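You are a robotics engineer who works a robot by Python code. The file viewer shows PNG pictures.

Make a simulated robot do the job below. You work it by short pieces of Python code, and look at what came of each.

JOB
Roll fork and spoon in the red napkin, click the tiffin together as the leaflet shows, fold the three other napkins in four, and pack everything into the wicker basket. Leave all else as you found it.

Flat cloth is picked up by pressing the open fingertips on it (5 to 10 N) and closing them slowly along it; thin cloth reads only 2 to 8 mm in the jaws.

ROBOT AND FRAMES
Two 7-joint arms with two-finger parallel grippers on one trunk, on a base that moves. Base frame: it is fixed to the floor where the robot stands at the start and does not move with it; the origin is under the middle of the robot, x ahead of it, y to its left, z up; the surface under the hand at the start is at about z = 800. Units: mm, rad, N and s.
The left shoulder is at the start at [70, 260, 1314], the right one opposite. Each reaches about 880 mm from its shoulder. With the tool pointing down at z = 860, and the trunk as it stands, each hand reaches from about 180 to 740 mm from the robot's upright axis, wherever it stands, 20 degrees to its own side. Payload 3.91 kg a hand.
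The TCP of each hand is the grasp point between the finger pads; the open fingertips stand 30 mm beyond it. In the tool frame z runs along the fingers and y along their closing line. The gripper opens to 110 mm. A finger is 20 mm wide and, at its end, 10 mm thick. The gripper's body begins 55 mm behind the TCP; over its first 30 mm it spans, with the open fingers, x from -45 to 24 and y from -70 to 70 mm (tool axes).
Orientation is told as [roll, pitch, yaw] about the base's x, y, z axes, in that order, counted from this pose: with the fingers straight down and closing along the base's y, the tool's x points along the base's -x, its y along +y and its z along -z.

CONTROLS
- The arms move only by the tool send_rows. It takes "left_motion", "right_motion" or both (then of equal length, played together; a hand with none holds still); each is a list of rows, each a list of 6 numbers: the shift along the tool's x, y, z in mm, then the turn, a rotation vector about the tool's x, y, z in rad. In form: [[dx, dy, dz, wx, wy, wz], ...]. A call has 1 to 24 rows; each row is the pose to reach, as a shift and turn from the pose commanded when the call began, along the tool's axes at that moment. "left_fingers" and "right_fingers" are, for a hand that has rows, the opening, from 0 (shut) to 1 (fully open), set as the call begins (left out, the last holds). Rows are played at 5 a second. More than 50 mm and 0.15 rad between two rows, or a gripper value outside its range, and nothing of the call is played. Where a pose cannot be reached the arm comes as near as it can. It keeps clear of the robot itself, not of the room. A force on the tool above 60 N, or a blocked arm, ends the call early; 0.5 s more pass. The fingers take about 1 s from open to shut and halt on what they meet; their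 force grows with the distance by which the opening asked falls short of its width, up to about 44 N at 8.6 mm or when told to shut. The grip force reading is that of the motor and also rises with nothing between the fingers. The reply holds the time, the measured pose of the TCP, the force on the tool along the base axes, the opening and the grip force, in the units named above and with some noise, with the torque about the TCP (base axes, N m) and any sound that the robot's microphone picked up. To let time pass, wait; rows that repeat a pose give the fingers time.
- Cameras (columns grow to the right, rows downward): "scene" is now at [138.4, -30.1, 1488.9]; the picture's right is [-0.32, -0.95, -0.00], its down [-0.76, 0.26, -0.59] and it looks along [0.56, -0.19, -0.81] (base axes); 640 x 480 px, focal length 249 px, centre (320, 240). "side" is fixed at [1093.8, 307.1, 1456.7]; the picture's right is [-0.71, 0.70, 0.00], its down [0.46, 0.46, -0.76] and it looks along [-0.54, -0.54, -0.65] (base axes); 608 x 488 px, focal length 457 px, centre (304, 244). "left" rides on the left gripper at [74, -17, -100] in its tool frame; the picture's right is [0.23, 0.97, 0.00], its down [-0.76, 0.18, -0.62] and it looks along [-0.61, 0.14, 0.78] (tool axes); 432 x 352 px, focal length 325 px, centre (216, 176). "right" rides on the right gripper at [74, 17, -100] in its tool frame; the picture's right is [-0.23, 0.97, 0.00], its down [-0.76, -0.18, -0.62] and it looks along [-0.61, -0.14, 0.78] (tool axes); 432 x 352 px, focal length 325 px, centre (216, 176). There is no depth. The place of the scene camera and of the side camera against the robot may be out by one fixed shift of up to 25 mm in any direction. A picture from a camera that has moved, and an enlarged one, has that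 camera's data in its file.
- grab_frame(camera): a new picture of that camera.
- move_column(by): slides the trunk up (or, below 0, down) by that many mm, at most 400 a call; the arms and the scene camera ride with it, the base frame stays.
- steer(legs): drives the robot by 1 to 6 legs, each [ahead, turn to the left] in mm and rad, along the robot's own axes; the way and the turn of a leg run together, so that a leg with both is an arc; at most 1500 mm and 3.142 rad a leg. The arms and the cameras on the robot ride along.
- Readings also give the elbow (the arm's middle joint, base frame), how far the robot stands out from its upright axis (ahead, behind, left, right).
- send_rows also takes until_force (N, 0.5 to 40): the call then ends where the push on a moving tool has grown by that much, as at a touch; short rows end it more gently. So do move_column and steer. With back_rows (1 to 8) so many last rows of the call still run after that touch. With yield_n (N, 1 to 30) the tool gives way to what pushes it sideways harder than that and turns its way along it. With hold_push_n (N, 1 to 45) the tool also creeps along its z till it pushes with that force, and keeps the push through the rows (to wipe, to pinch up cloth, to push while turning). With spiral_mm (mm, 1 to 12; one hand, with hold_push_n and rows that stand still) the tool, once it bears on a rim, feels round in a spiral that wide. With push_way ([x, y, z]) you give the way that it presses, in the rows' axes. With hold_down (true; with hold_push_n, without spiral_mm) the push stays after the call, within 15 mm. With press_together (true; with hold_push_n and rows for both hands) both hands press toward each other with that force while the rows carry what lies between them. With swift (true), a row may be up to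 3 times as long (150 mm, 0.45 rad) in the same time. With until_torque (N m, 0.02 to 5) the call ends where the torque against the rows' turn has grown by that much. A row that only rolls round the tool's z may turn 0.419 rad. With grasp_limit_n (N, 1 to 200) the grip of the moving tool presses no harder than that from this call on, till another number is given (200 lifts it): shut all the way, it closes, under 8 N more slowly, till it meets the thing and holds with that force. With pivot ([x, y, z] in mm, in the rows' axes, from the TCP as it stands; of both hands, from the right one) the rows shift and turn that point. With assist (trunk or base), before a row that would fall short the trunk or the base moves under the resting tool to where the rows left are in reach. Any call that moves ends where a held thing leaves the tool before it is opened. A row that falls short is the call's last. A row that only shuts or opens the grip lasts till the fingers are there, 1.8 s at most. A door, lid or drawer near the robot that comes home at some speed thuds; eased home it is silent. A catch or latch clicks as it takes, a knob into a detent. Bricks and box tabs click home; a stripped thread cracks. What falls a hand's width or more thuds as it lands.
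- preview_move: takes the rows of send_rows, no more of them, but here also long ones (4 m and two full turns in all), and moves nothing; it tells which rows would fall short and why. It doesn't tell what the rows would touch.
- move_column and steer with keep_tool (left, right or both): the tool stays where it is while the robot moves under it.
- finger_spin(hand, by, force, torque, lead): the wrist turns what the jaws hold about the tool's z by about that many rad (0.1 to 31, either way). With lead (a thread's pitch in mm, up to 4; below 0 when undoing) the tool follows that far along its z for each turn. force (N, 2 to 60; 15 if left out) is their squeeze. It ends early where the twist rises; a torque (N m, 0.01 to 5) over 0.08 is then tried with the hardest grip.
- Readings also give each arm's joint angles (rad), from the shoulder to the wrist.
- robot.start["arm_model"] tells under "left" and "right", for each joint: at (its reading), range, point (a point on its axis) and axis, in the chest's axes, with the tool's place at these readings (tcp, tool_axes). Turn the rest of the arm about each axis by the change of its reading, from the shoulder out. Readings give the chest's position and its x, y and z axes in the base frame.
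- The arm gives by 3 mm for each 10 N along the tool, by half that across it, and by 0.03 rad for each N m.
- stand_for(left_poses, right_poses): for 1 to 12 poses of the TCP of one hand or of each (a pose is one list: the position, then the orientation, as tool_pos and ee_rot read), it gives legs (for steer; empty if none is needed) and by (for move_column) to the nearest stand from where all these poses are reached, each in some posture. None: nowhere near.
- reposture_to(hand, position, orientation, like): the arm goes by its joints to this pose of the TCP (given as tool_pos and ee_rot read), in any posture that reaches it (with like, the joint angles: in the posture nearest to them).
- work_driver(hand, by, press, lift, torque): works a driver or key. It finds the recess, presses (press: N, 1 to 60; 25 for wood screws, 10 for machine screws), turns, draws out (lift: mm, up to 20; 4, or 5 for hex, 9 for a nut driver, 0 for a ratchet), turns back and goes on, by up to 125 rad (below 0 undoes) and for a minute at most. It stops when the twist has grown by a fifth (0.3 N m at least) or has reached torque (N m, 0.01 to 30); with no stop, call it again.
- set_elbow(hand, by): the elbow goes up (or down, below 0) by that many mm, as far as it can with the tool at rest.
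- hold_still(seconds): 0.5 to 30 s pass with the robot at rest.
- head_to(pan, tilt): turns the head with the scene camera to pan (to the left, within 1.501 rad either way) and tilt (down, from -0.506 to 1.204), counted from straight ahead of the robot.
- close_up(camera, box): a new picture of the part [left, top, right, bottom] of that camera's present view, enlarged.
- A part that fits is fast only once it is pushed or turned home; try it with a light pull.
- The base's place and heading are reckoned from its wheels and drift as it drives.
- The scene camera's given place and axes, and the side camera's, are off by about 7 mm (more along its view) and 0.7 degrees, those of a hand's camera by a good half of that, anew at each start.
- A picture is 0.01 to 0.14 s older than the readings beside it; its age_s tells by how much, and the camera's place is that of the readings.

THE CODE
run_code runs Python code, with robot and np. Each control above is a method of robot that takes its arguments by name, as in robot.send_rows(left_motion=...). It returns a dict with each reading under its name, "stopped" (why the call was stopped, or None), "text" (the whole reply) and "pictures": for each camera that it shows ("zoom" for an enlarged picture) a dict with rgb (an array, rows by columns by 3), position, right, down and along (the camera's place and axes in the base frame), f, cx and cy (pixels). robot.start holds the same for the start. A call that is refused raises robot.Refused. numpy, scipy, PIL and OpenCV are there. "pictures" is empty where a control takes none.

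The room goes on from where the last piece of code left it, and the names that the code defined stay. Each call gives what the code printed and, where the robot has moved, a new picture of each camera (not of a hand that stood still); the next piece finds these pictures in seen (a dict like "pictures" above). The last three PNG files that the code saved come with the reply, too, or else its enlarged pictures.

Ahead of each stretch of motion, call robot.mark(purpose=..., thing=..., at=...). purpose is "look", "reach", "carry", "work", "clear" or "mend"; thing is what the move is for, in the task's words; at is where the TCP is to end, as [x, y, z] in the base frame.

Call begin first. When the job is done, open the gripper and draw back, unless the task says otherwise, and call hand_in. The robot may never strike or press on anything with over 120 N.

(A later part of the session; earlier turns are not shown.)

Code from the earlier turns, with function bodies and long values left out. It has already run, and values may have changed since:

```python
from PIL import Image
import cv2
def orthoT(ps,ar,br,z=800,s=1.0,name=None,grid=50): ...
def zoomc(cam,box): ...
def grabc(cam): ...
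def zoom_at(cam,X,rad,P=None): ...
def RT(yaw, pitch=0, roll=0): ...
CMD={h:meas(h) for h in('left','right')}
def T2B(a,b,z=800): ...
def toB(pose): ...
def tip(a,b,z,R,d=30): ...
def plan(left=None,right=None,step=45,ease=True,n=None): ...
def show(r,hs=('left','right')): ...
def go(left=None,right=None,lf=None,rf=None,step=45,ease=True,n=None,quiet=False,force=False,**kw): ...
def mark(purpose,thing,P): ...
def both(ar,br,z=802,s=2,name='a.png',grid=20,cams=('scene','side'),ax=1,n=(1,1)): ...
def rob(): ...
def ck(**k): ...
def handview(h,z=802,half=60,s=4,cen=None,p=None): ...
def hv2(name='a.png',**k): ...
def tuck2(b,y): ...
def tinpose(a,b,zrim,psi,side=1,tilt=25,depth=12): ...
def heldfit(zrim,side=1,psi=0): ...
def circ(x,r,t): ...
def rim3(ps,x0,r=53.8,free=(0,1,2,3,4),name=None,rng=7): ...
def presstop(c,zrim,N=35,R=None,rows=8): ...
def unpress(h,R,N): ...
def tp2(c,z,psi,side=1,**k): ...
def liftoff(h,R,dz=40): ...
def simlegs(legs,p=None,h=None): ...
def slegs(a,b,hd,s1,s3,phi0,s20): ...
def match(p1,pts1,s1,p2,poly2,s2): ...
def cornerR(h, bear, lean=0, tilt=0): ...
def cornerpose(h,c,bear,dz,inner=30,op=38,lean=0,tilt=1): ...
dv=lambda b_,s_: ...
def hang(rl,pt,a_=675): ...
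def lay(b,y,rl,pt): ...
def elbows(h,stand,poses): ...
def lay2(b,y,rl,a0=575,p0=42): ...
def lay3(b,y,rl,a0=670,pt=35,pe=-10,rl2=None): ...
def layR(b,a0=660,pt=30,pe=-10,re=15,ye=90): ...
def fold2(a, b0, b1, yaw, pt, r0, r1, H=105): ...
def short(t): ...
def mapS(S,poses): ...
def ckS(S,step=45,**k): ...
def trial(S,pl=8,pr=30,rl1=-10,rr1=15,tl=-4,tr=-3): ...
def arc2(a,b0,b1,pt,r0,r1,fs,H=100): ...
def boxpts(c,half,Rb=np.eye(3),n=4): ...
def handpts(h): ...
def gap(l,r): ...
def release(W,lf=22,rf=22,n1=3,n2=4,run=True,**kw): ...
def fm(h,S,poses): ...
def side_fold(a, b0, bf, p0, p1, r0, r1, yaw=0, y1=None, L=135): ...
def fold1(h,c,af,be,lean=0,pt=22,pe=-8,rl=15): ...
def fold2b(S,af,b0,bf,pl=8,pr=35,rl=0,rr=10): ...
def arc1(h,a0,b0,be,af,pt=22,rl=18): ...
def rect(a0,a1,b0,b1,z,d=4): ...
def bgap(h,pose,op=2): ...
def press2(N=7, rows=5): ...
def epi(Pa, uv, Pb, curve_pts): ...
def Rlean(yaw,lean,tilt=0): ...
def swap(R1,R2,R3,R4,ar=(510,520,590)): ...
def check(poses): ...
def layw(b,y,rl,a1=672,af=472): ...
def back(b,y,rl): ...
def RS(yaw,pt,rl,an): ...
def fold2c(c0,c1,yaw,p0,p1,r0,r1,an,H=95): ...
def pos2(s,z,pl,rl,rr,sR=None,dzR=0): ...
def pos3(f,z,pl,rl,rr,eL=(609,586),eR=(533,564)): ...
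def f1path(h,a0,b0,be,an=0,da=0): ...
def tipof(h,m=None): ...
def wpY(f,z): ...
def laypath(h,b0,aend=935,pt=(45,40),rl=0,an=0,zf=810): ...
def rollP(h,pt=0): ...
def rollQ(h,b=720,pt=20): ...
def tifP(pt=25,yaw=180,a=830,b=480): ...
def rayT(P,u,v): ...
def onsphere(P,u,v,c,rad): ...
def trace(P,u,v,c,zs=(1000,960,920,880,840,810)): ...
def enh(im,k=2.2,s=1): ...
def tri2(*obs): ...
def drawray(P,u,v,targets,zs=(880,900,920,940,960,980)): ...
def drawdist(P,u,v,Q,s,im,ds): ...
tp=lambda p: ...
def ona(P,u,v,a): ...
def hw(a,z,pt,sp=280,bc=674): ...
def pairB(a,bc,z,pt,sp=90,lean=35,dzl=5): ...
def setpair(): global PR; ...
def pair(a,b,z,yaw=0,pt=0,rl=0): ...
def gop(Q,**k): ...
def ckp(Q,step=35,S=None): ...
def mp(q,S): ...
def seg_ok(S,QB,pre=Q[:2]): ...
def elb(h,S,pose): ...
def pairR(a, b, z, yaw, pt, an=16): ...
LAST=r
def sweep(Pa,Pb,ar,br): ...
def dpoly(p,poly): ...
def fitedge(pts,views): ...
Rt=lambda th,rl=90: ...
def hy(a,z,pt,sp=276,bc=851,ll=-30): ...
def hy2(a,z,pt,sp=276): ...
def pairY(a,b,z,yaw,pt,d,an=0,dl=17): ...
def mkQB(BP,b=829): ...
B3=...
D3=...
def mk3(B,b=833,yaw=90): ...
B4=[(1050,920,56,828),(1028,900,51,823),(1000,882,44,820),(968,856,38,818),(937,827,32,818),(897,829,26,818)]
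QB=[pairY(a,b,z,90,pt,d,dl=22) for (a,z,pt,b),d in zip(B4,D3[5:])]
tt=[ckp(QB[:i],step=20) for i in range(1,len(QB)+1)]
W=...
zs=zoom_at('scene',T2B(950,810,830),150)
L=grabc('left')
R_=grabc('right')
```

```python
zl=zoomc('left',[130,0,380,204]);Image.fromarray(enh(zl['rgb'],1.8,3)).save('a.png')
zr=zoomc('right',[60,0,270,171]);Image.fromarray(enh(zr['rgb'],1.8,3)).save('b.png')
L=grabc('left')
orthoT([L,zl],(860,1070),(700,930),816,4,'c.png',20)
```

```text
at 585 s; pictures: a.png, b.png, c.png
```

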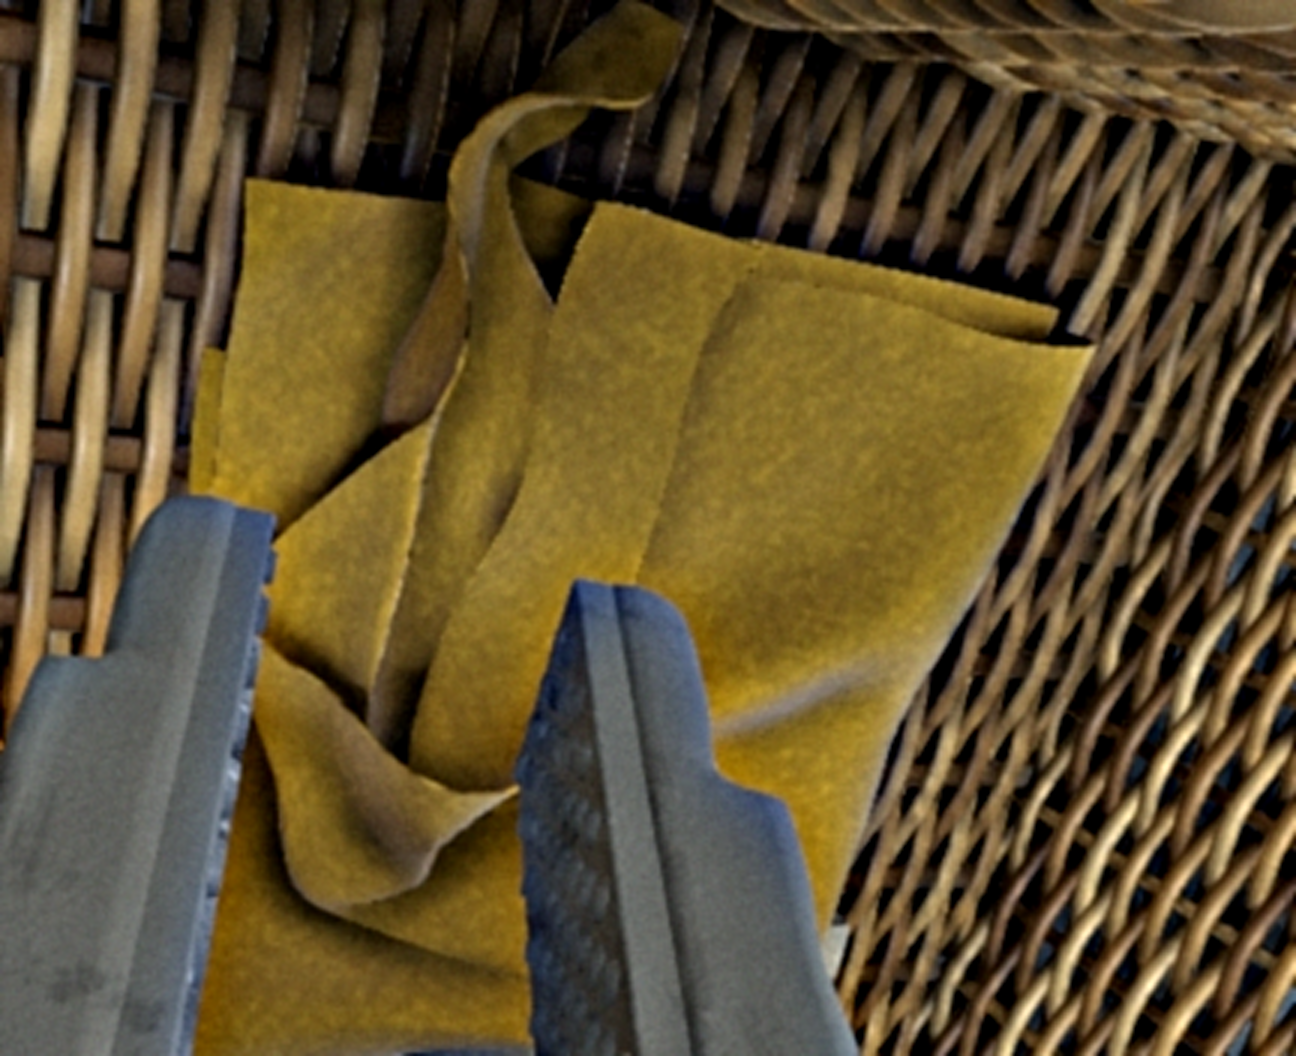

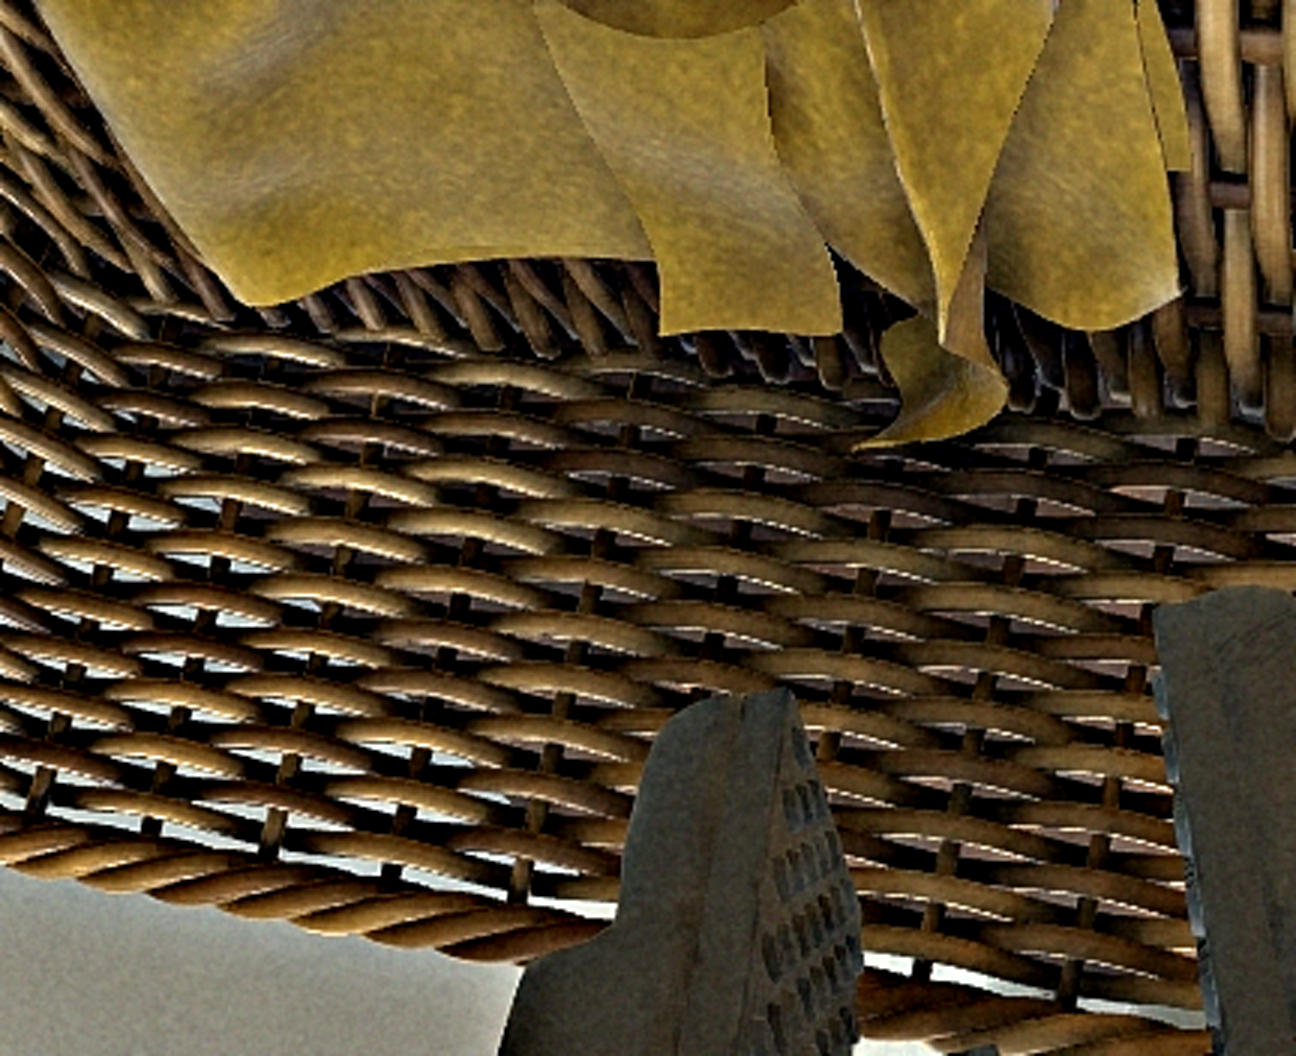

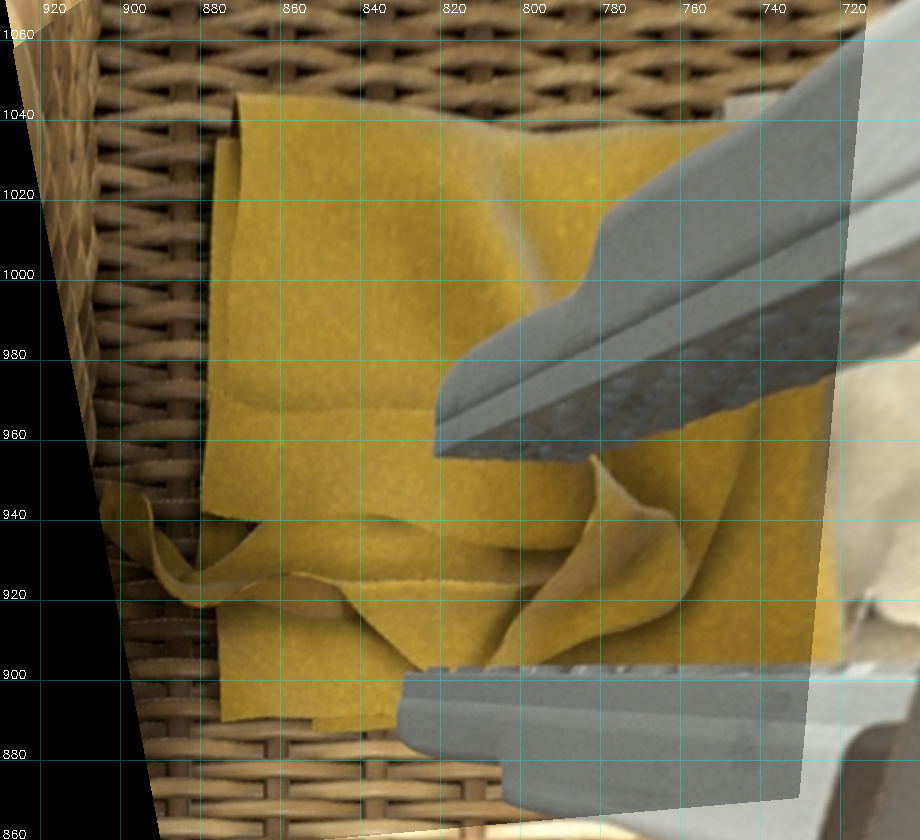

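```python
both((520,720),(160,530),815,2.2,'a.png',cams=('scene',))
zr=zoom_at('scene',T2B(610,345,815),130);Image.fromarray(zr['rgb']).resize((1280,960)).save('b.png')
print(rob())
```

```text
(array([ 260.4,  708.4, 1382.6]), np.float64(4.455911467708271))
at 585 s; pictures: a.png, b.png
```

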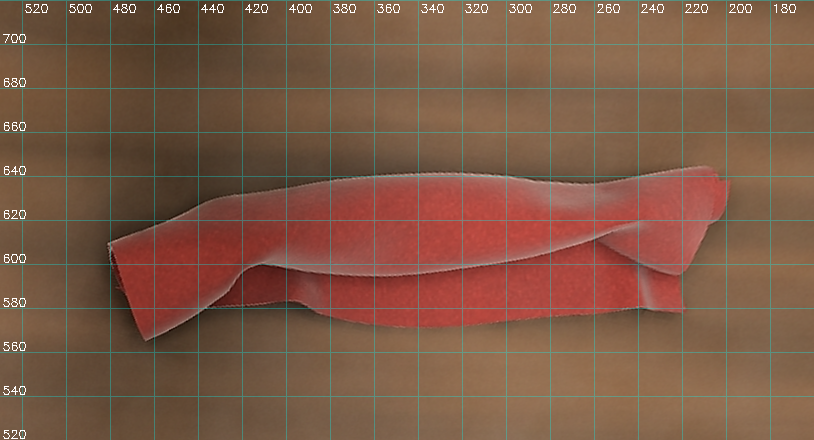

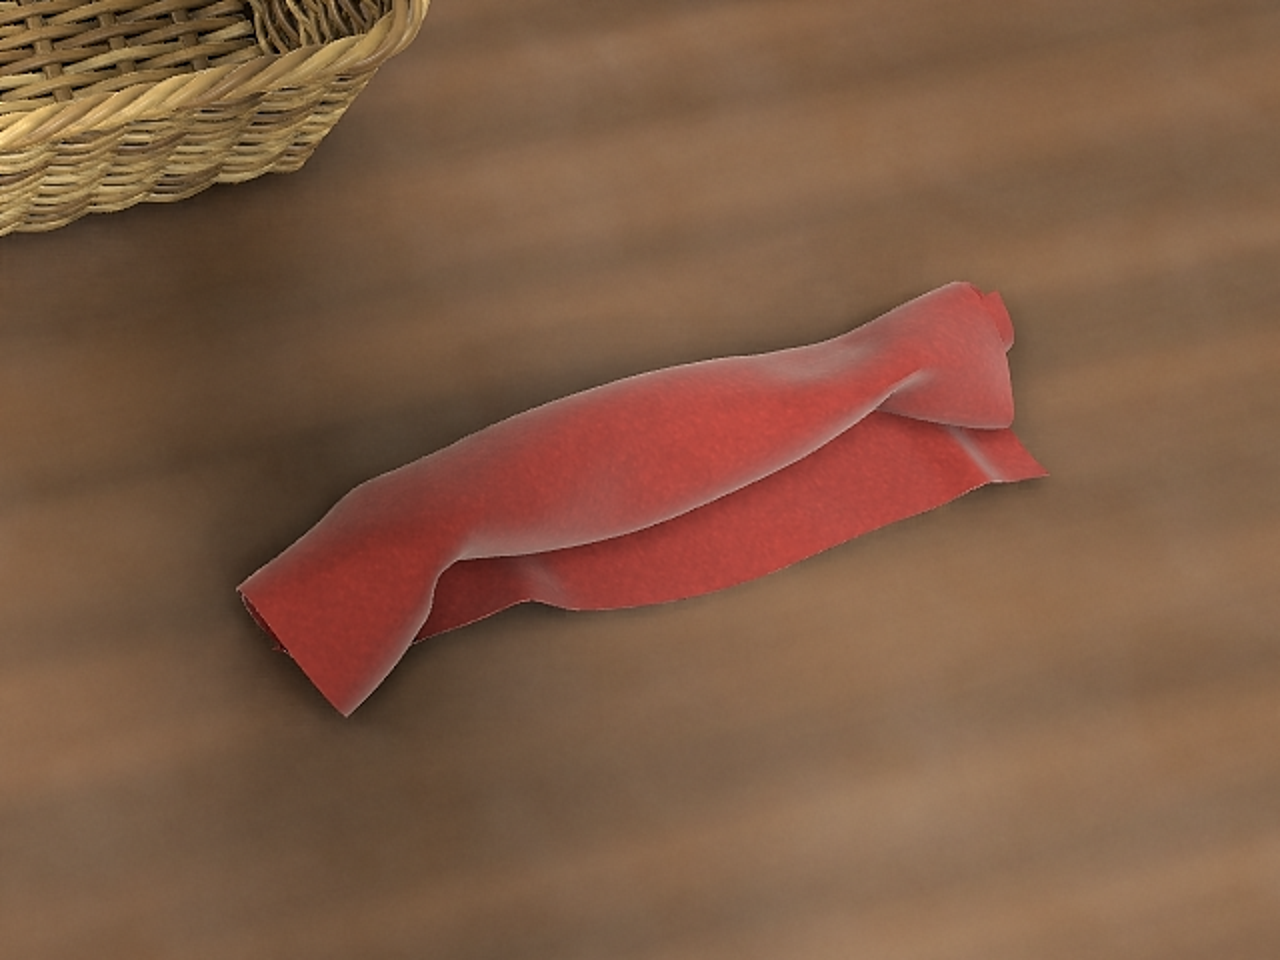

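```python
RR=RT(90,0,0)
W=[tip(830,690,965,RT(90,18,26)),tip(720,520,965,RT(90,8,10)),tip(625,375,915,RR),tip(608,346,868,RR)]
print(ck(right=W),[bgap('right',w,90) for w in W])
mark('reach','red napkin roll',W[-1][0])
r=go(right=W,rf=92)
both((860,1070),(580,930),816,3,'a.png',cams=('scene',))
zs=zoom_at('scene',T2B(950,790,820),90);Image.fromarray(enh(zs['rgb'],1.8,2)).save('b.png')
Image.fromarray(handview('right',z=812,half=150,s=3)).save('c.png')
```

```text
every row is in reach [51, 66, 47, 66]
right T [608.3 346.2 898.4] zdir [-0.0, 0.0, -1.0] open 91.6 grip 0.1 F [-0.4  0.4  0.2] q [1.28, 1.05, -2.15, 2.06, -0.86, -0.49, 0.95] elb [ 572.  156. 1305.]
t 588.0 chest z 1382.0 stopped None ["right joints allow a turn about the tool's z of: [2.094, -4.014]"]
at 588 s; pictures: scene, right, side, a.png, b.png, c.png
```

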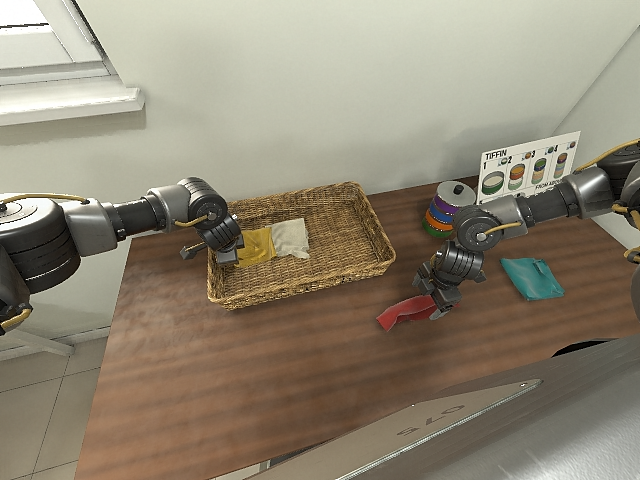

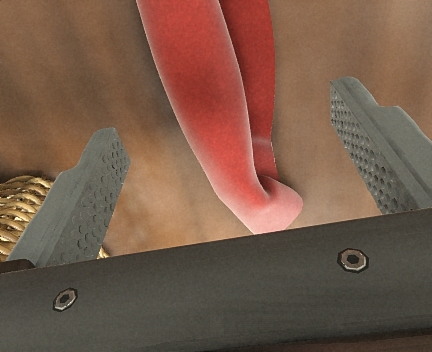

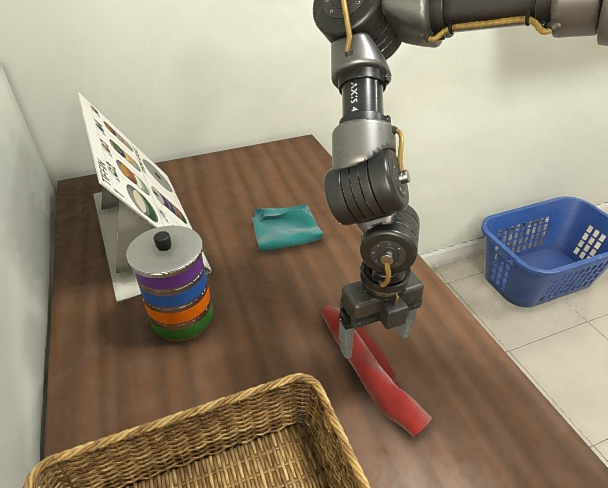

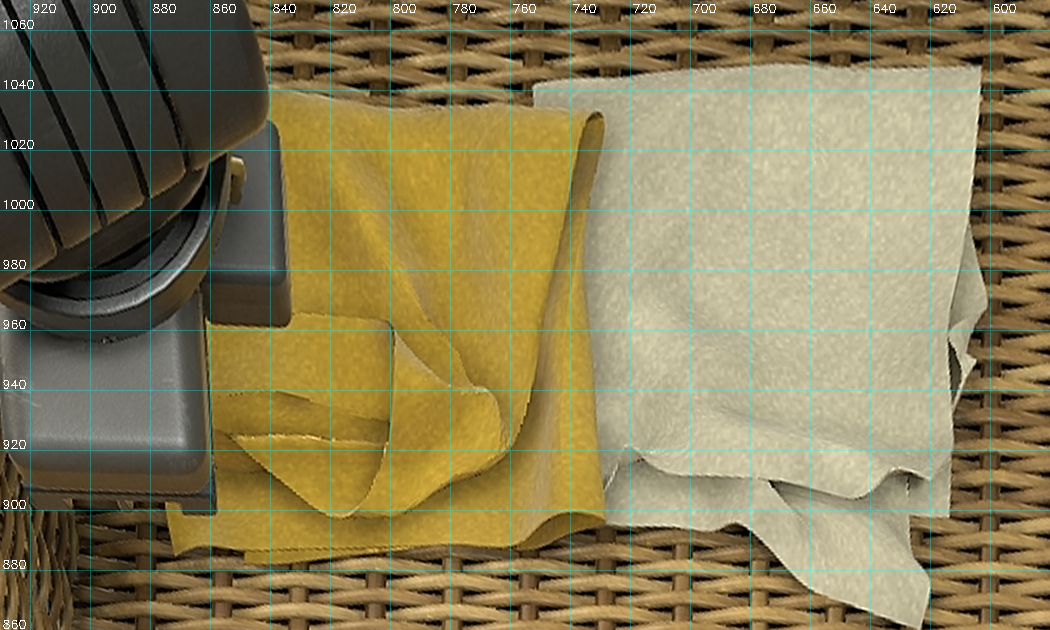

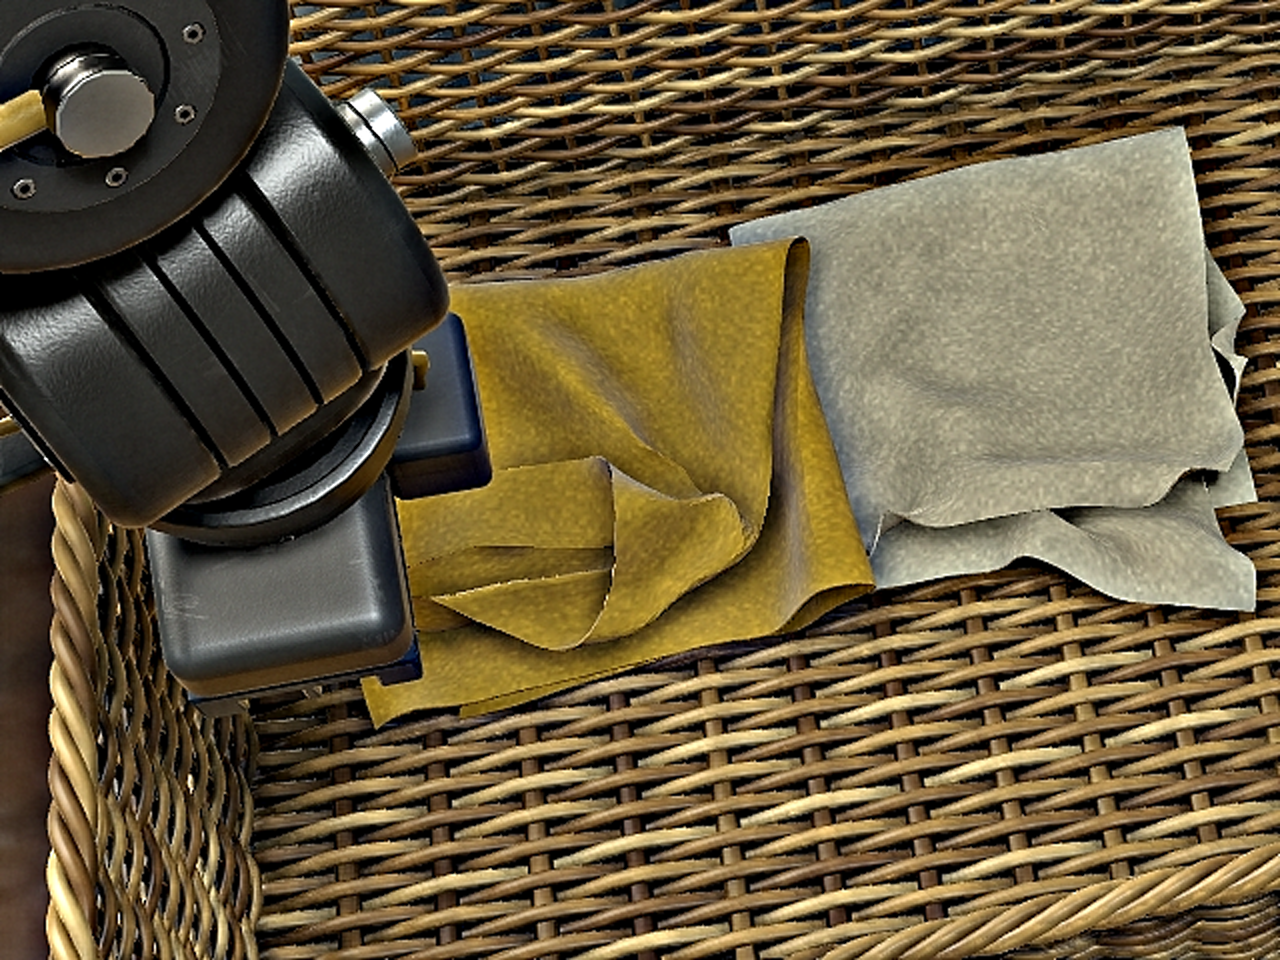

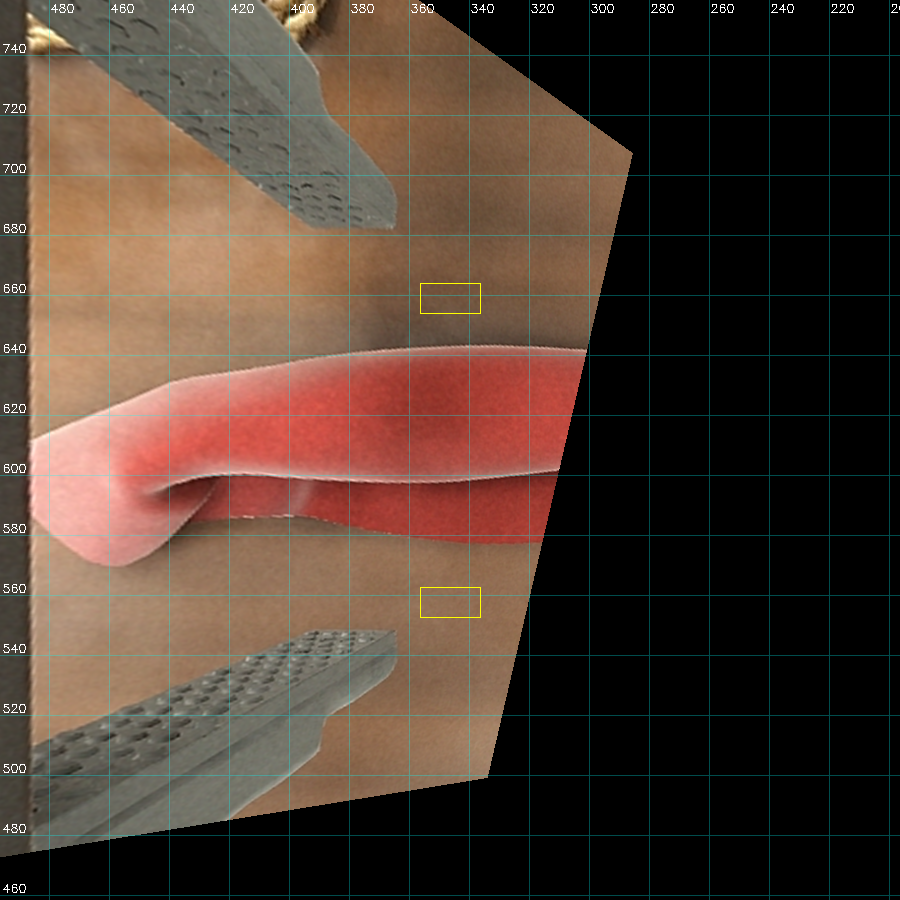

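```python
def r2(u,v): return (R_,60+u/3*210/432,v/3*171/352)
print('tongue tip',tri2((zl,517/3,790/3),(zs,608/2,458/2)))
print('tongue knee',tri2((zl,430/3,872/3),(zs,725/2,495/2)))
print('tongue bottom',tri2((zl,320/3,908/3),(zs,752/2,545/2)))
print('3rd low pt',tri2((zl,262/3,600/3),(zs,560/2,650/2)))
print('3rd kink',tri2((zl,432/3,420/3),(zs,437/2,597/2)),tri2((zl,432/3,420/3),r2(940,320)))
print('3rd corner',tri2((zl,680/3,25/3),r2(860,447)),tri2((zl,635/3,3/3),r2(860,447)),tri2((zl,645/3,100/3),r2(860,447)))
print('4th corner',tri2((zl,757/3,243/3),r2(660,335)))
print('4th crease',tri2((zl,597/3,203/3),r2(842,335)))
print('2nd corner',tri2((zl,247/3,181/3),r2(1182,295)),tri2((zl,247/3,181/3),(zs,375/2,727/2)))
print('fold L',tri2((zl,1092/3,347/3),r2(255,305)))
```

```text
tongue tip (array([941.5, 795.7, 841.3]), [1.2, 1.2])
tongue knee (array([940.7, 766.3, 817.1]), [1.4, 1.4])
tongue bottom (array([920. , 760.7, 818.8]), [1.6, 1.6])
3rd low pt (array([898.6, 818. , 819.1]), [2.4, 2.4])
3rd kink (array([917.4, 849.4, 828. ]), [0.6, 0.6]) (array([915. , 851.1, 835. ]), [0.4, 0.4])
3rd corner (array([943.5, 904.2, 822.9]), [0.4, 0.4]) (array([940.9, 905.1, 820.9]), [2.9, 2.9]) (array([938.9, 894.8, 828.1]), [0.3, 0.3])
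4th corner (array([967.1, 878.8, 823.1]), [0.6, 0.6])
4th crease (array([940.4, 879.9, 819.6]), [0.1, 0.1])
2nd corner (array([891.3, 873.7, 812.2]), [0.2, 0.2]) (array([892. , 873.5, 807.6]), [0.8, 0.8])
fold L (array([1031.2,  873.3,  829.6]), [0.5, 0.5])
at 588 s; pictures: none, as the robot has not moved
```

```python
S=(260.4,708.4,4.46,1382)
for pt in(8,15,22):
  for rl in(0,-10):
    G=tip(938,791,829,RT(-90,pt,rl));H=tip(925,795,865,RT(-90,pt,rl))
    W=[H,G,tip(925,775,850,RT(-80,pt,rl)),tip(895,748,842,RT(-65,pt,rl)),tip(884,738,824,RT(-55,pt,rl))]
    print(pt,rl,ck(left=W[:2])[:60],'|',ck(left=W)[:80],fm('left',S,W),[bgap('left',w,36) for w in W])
```

```text
8 0 left hand would fall short: row 4, 5 (row 4: the arm is stre | left hand would fall short: row 4, 5, 7 (row 4: the arm is stretched; short by 2 30032 [83, 57, 83, 69, 57]
8 -10 left hand would fall short: row 4, 5 (row 4: joint 3 at its  | left hand would fall short: row 4, 6, 7, 8, 9 (row 4: the arm is stretched; shor 50354 [60, 31, 58, 69, 49]
15 0 every row is in reach | every row is in reach 81487 [78, 54, 79, 58, 38]
15 -10 every row is in reach | every row is in reach 84888 [55, 29, 54, 58, 29]
22 0 every row is in reach | every row is in reach 96888 [71, 48, 74, 44, 17]
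22 -10 every row is in reach | every row is in reach 98888 [49, 23, 49, 38, 9]
at 588 s; pictures: scene, side
```

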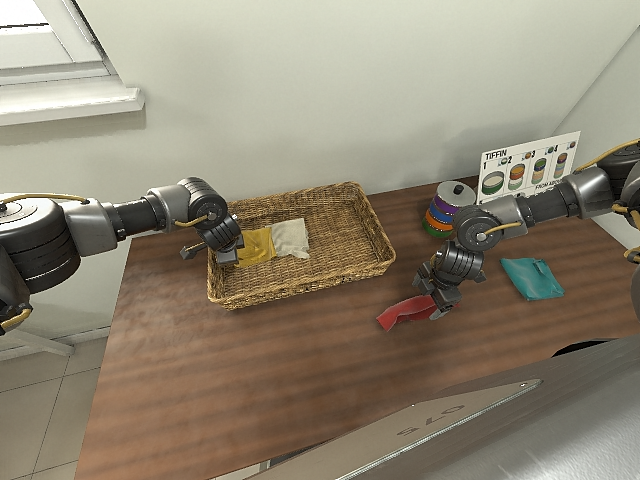

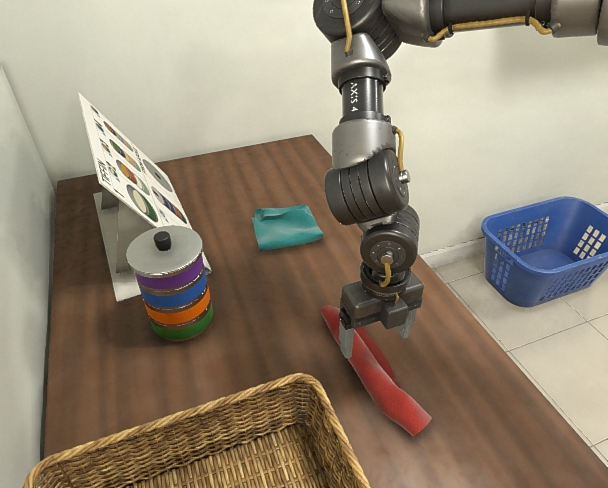

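```python
RG1=RT(-90,18,-4)
mark('mend','yellow napkin',(930,793,862))
r=go(left=[tip(905,815,895,RT(-90,20,0)),tip(930,792,852,RG1)],lf=44,step=30)
L=grabc('left');zl2=zoomc('left',[80,10,350,230]);Image.fromarray(enh(zl2['rgb'],1.8,3)).save('a.png')
orthoT([L,zl2],(870,1010),(720,860),832,6,'c.png',20)
```

```text
left T [921.4 793.6 880.9] zdir [0.31, -0.06, -0.95] open 44.0 grip 0.1 F [-0.1 -0.3  0.5] q [1.2, -0.15, -1.92, 0.5, -0.82, -0.08, 0.67] elb [ 656.  913. 1237.]
t 590.0 chest z 1381.9 stopped None ["left joints allow a turn about the tool's z of: [4.189, -4.363]"]
at 590 s; pictures: scene, left, side, a.png, c.png
```

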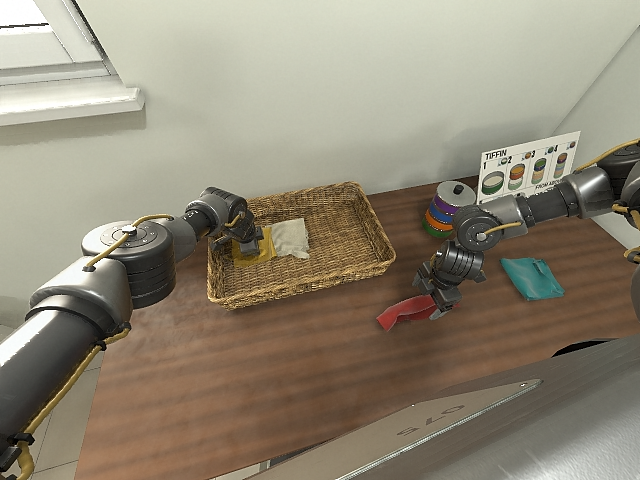

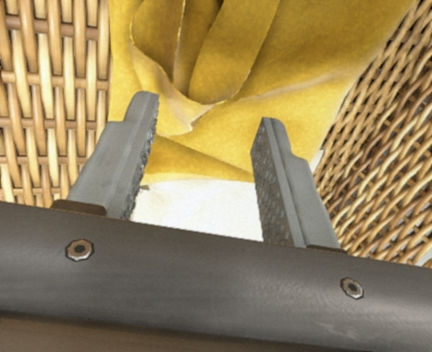

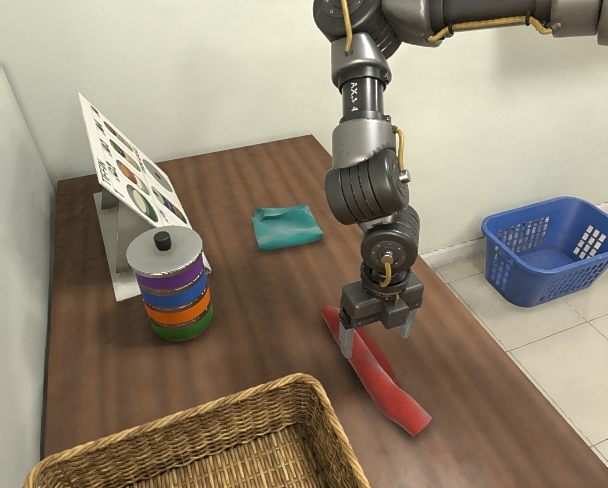

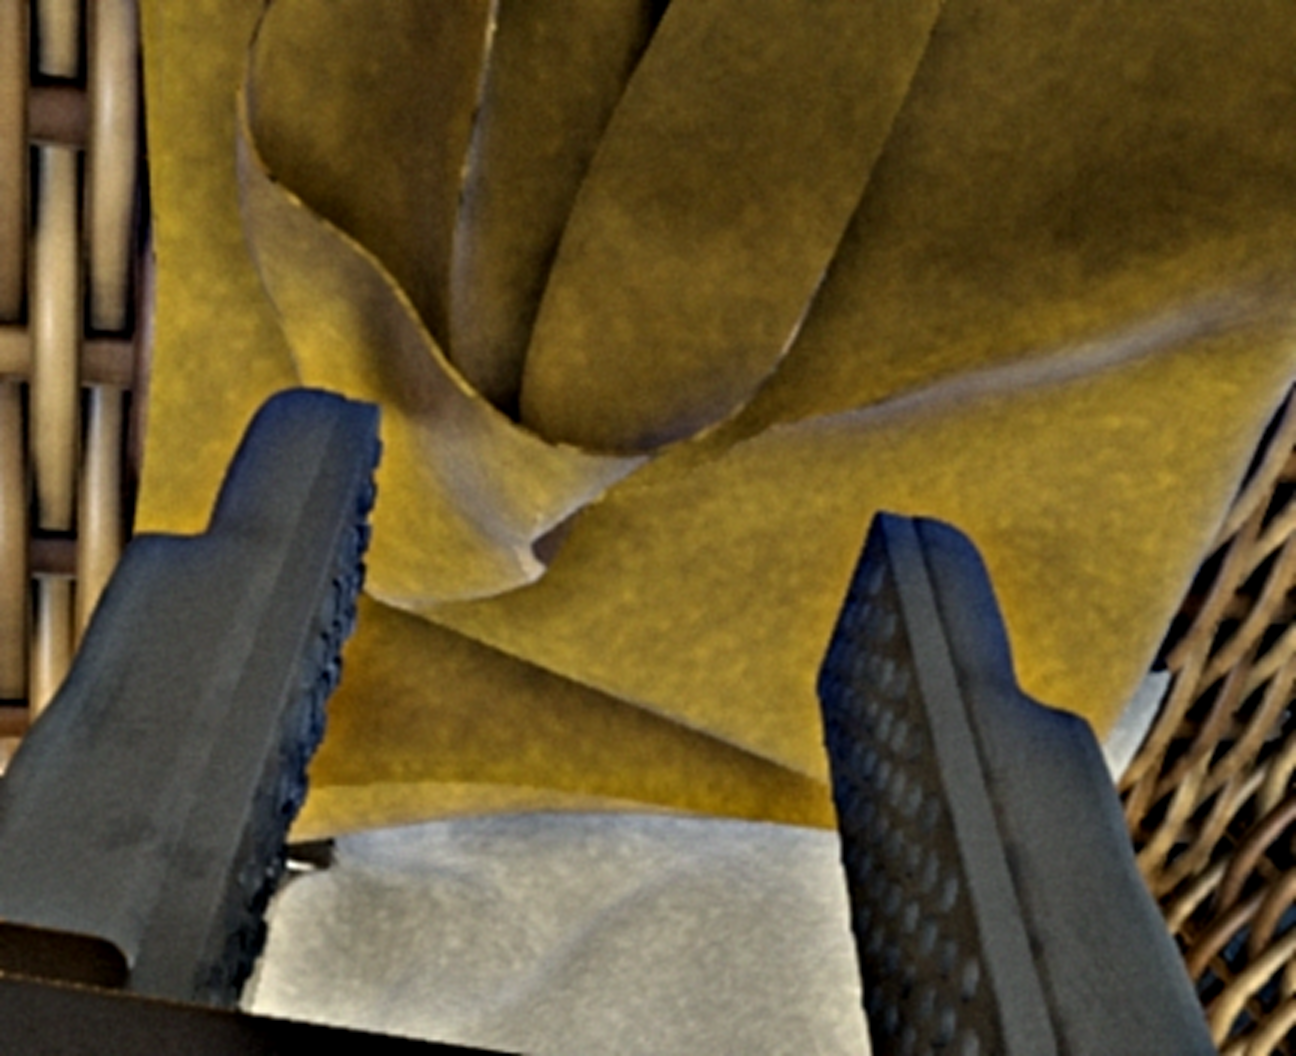

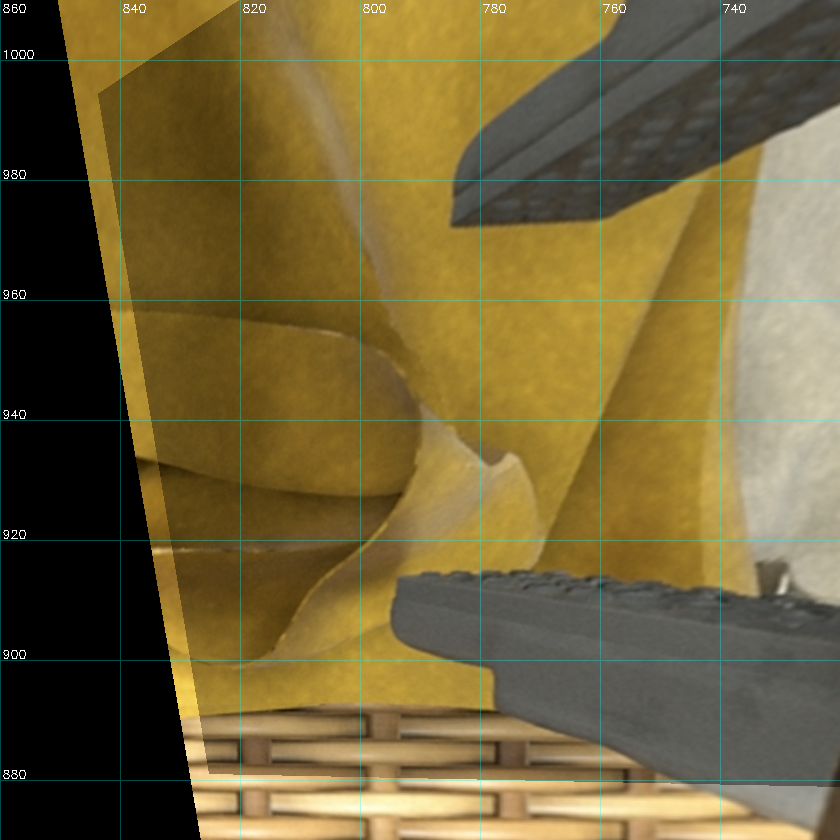

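```python
W=[tip(955,800,858,RT(-90,23,-3)),tip(976,803,846,RT(-90,27,-2)),tip(974,802,829,RT(-90,27,-2)),tip(945,792,826,RT(-85,23,-2)),tip(915,772,824,RT(-75,19,-2)),tip(888,752,823,RT(-70,16,-2)),tip(875,745,832,RT(-70,15,-2)),tip(880,775,880,RT(-80,16,0))]
print(ck(left=W),[bgap('left',w,4) for w in W])
mark('mend','yellow napkin',W[5][0])
r=go(left=W[:2],lf=0,n=5,quiet=True,grasp_limit_n=10)
r=go(left=W[2:],step=14)
L=grabc('left');zl2=zoomc('left',[60,0,400,277]);Image.fromarray(enh(zl2['rgb'],1.8,3)).save('a.png')
both((860,1070),(690,930),816,3,'b.png',cams=('scene',))
```

```text
every row is in reach [54, 42, 30, 40, 56, 44, 36, 57]
Traceback (most recent call last):
  File "code335", line 5, in <module>
    r=go(left=W[2:],step=14)
  File "code14", line 64, in go
    if 'short' in t and not force: raise RuntimeError(t)
                                   ^^^^^^^^^^^^^^^^^^^^^
RuntimeError: left hand would fall short: row 2 (row 2: joint 3 at its end (1 is at the shoulder); short by 10.0 mm and 0.017 rad; another posture of the arm reaches the last pose; with assist the robot looks for a place from which the rows are in reach)
at 593 s; pictures: scene, left, side
```

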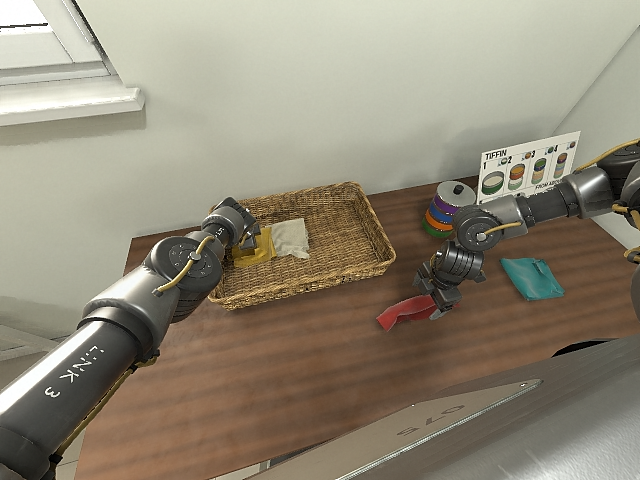

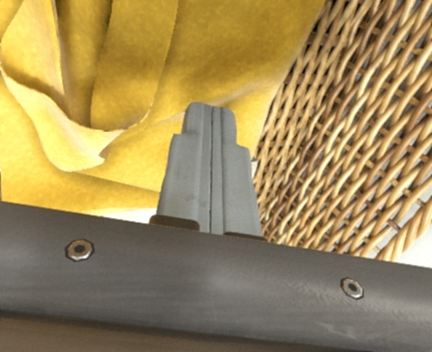

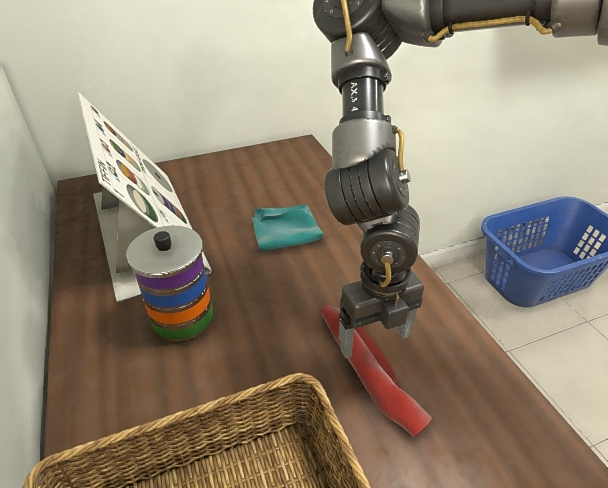

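```python
show(LAST,['left'])
for dp,rl in((3,-2),(5,-4),(7,-6),(4,-8)):
    W=[tip(974,802,829,RT(-90,27+dp,rl)),tip(945,792,826.5,RT(-85,23+dp,rl)),tip(915,772,824.5,RT(-78,18+dp,rl)),tip(888,752,823.5,RT(-75,14+dp,rl)),tip(875,745,832,RT(-75,13+dp,-2)),tip(880,775,880,RT(-80,16,0))]
    print(dp,rl,short(check(plan(left=W,step=14))),[bgap('left',w,4) for w in W])
```

```text
left T [961.7 803.3 872.5] zdir [0.45, -0.03, -0.89] open 0.0 grip 0.0 F [ 0.1 -0.4  0.8] q [1.13, -0.3, -2.45, 0.21, -0.56, 0.21, 0.95] elb [ 631.  867. 1210.]
t 592.8 chest z 1382.1 stopped None ["left joints allow a turn about the tool's z of: [4.014, -2.094]"]
3 -2 OK [27, 37, 55, 42, 34, 57]
5 -4 OK [19, 30, 47, 38, 30, 57]
7 -6 OK [12, 23, 41, 33, 26, 57]
4 -8 OK [10, 21, 37, 39, 32, 57]
at 593 s; pictures: scene, side
```

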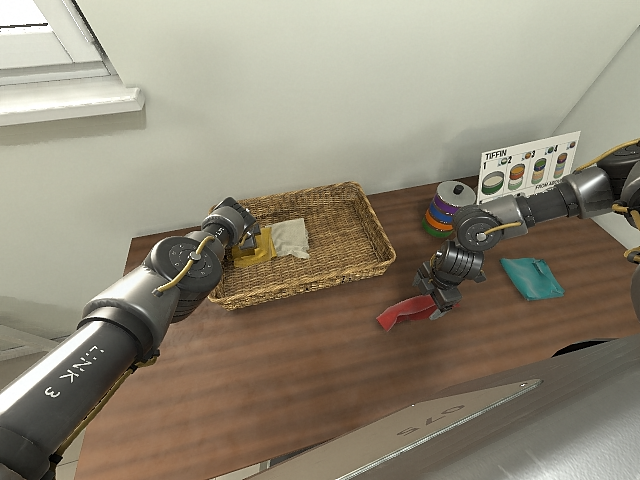

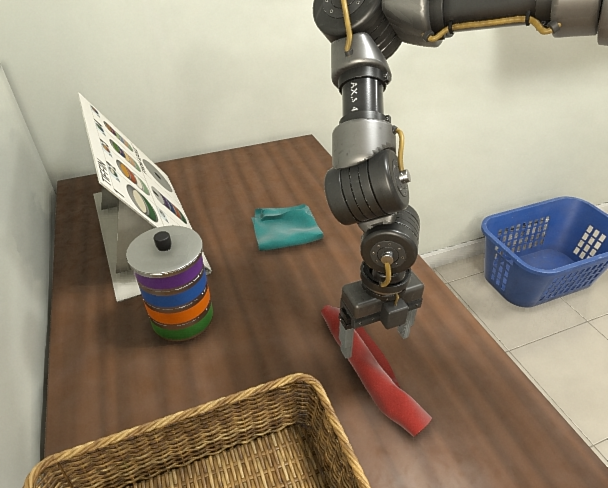

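```python
dp,rl=4,-2
W=[tip(974,802,828,RT(-90,27+dp,rl)),tip(945,792,825,RT(-85,23+dp,rl)),tip(915,772,823,RT(-78,18+dp,rl)),tip(888,752,822.5,RT(-75,14+dp,rl)),tip(875,745,832,RT(-75,13+dp,-2)),tip(885,765,868,RT(-80,18,0)),tip(905,805,885,RT(-85,22,3))]
r=go(left=W,step=14)
L=grabc('left');zl2=zoomc('left',[60,0,400,277]);Image.fromarray(enh(zl2['rgb'],1.8,3)).save('a.png')
both((860,1070),(690,930),816,3,'b.png',cams=('scene',))
```

```text
left T [894.2 804.2 913. ] zdir [0.37, 0.05, -0.93] open 0.0 grip 0.1 F [ 0.4 -0.1  0.4] q [1.27, -0.02, -1.88, 0.94, -0.95, -0.4, 0.95] elb [ 670.  963. 1262.]
t 597.0 chest z 1381.8 stopped None ["left joints allow a turn about the tool's z of: [4.363, -4.538]"]
at 597 s; pictures: scene, left, side, a.png, b.png
```

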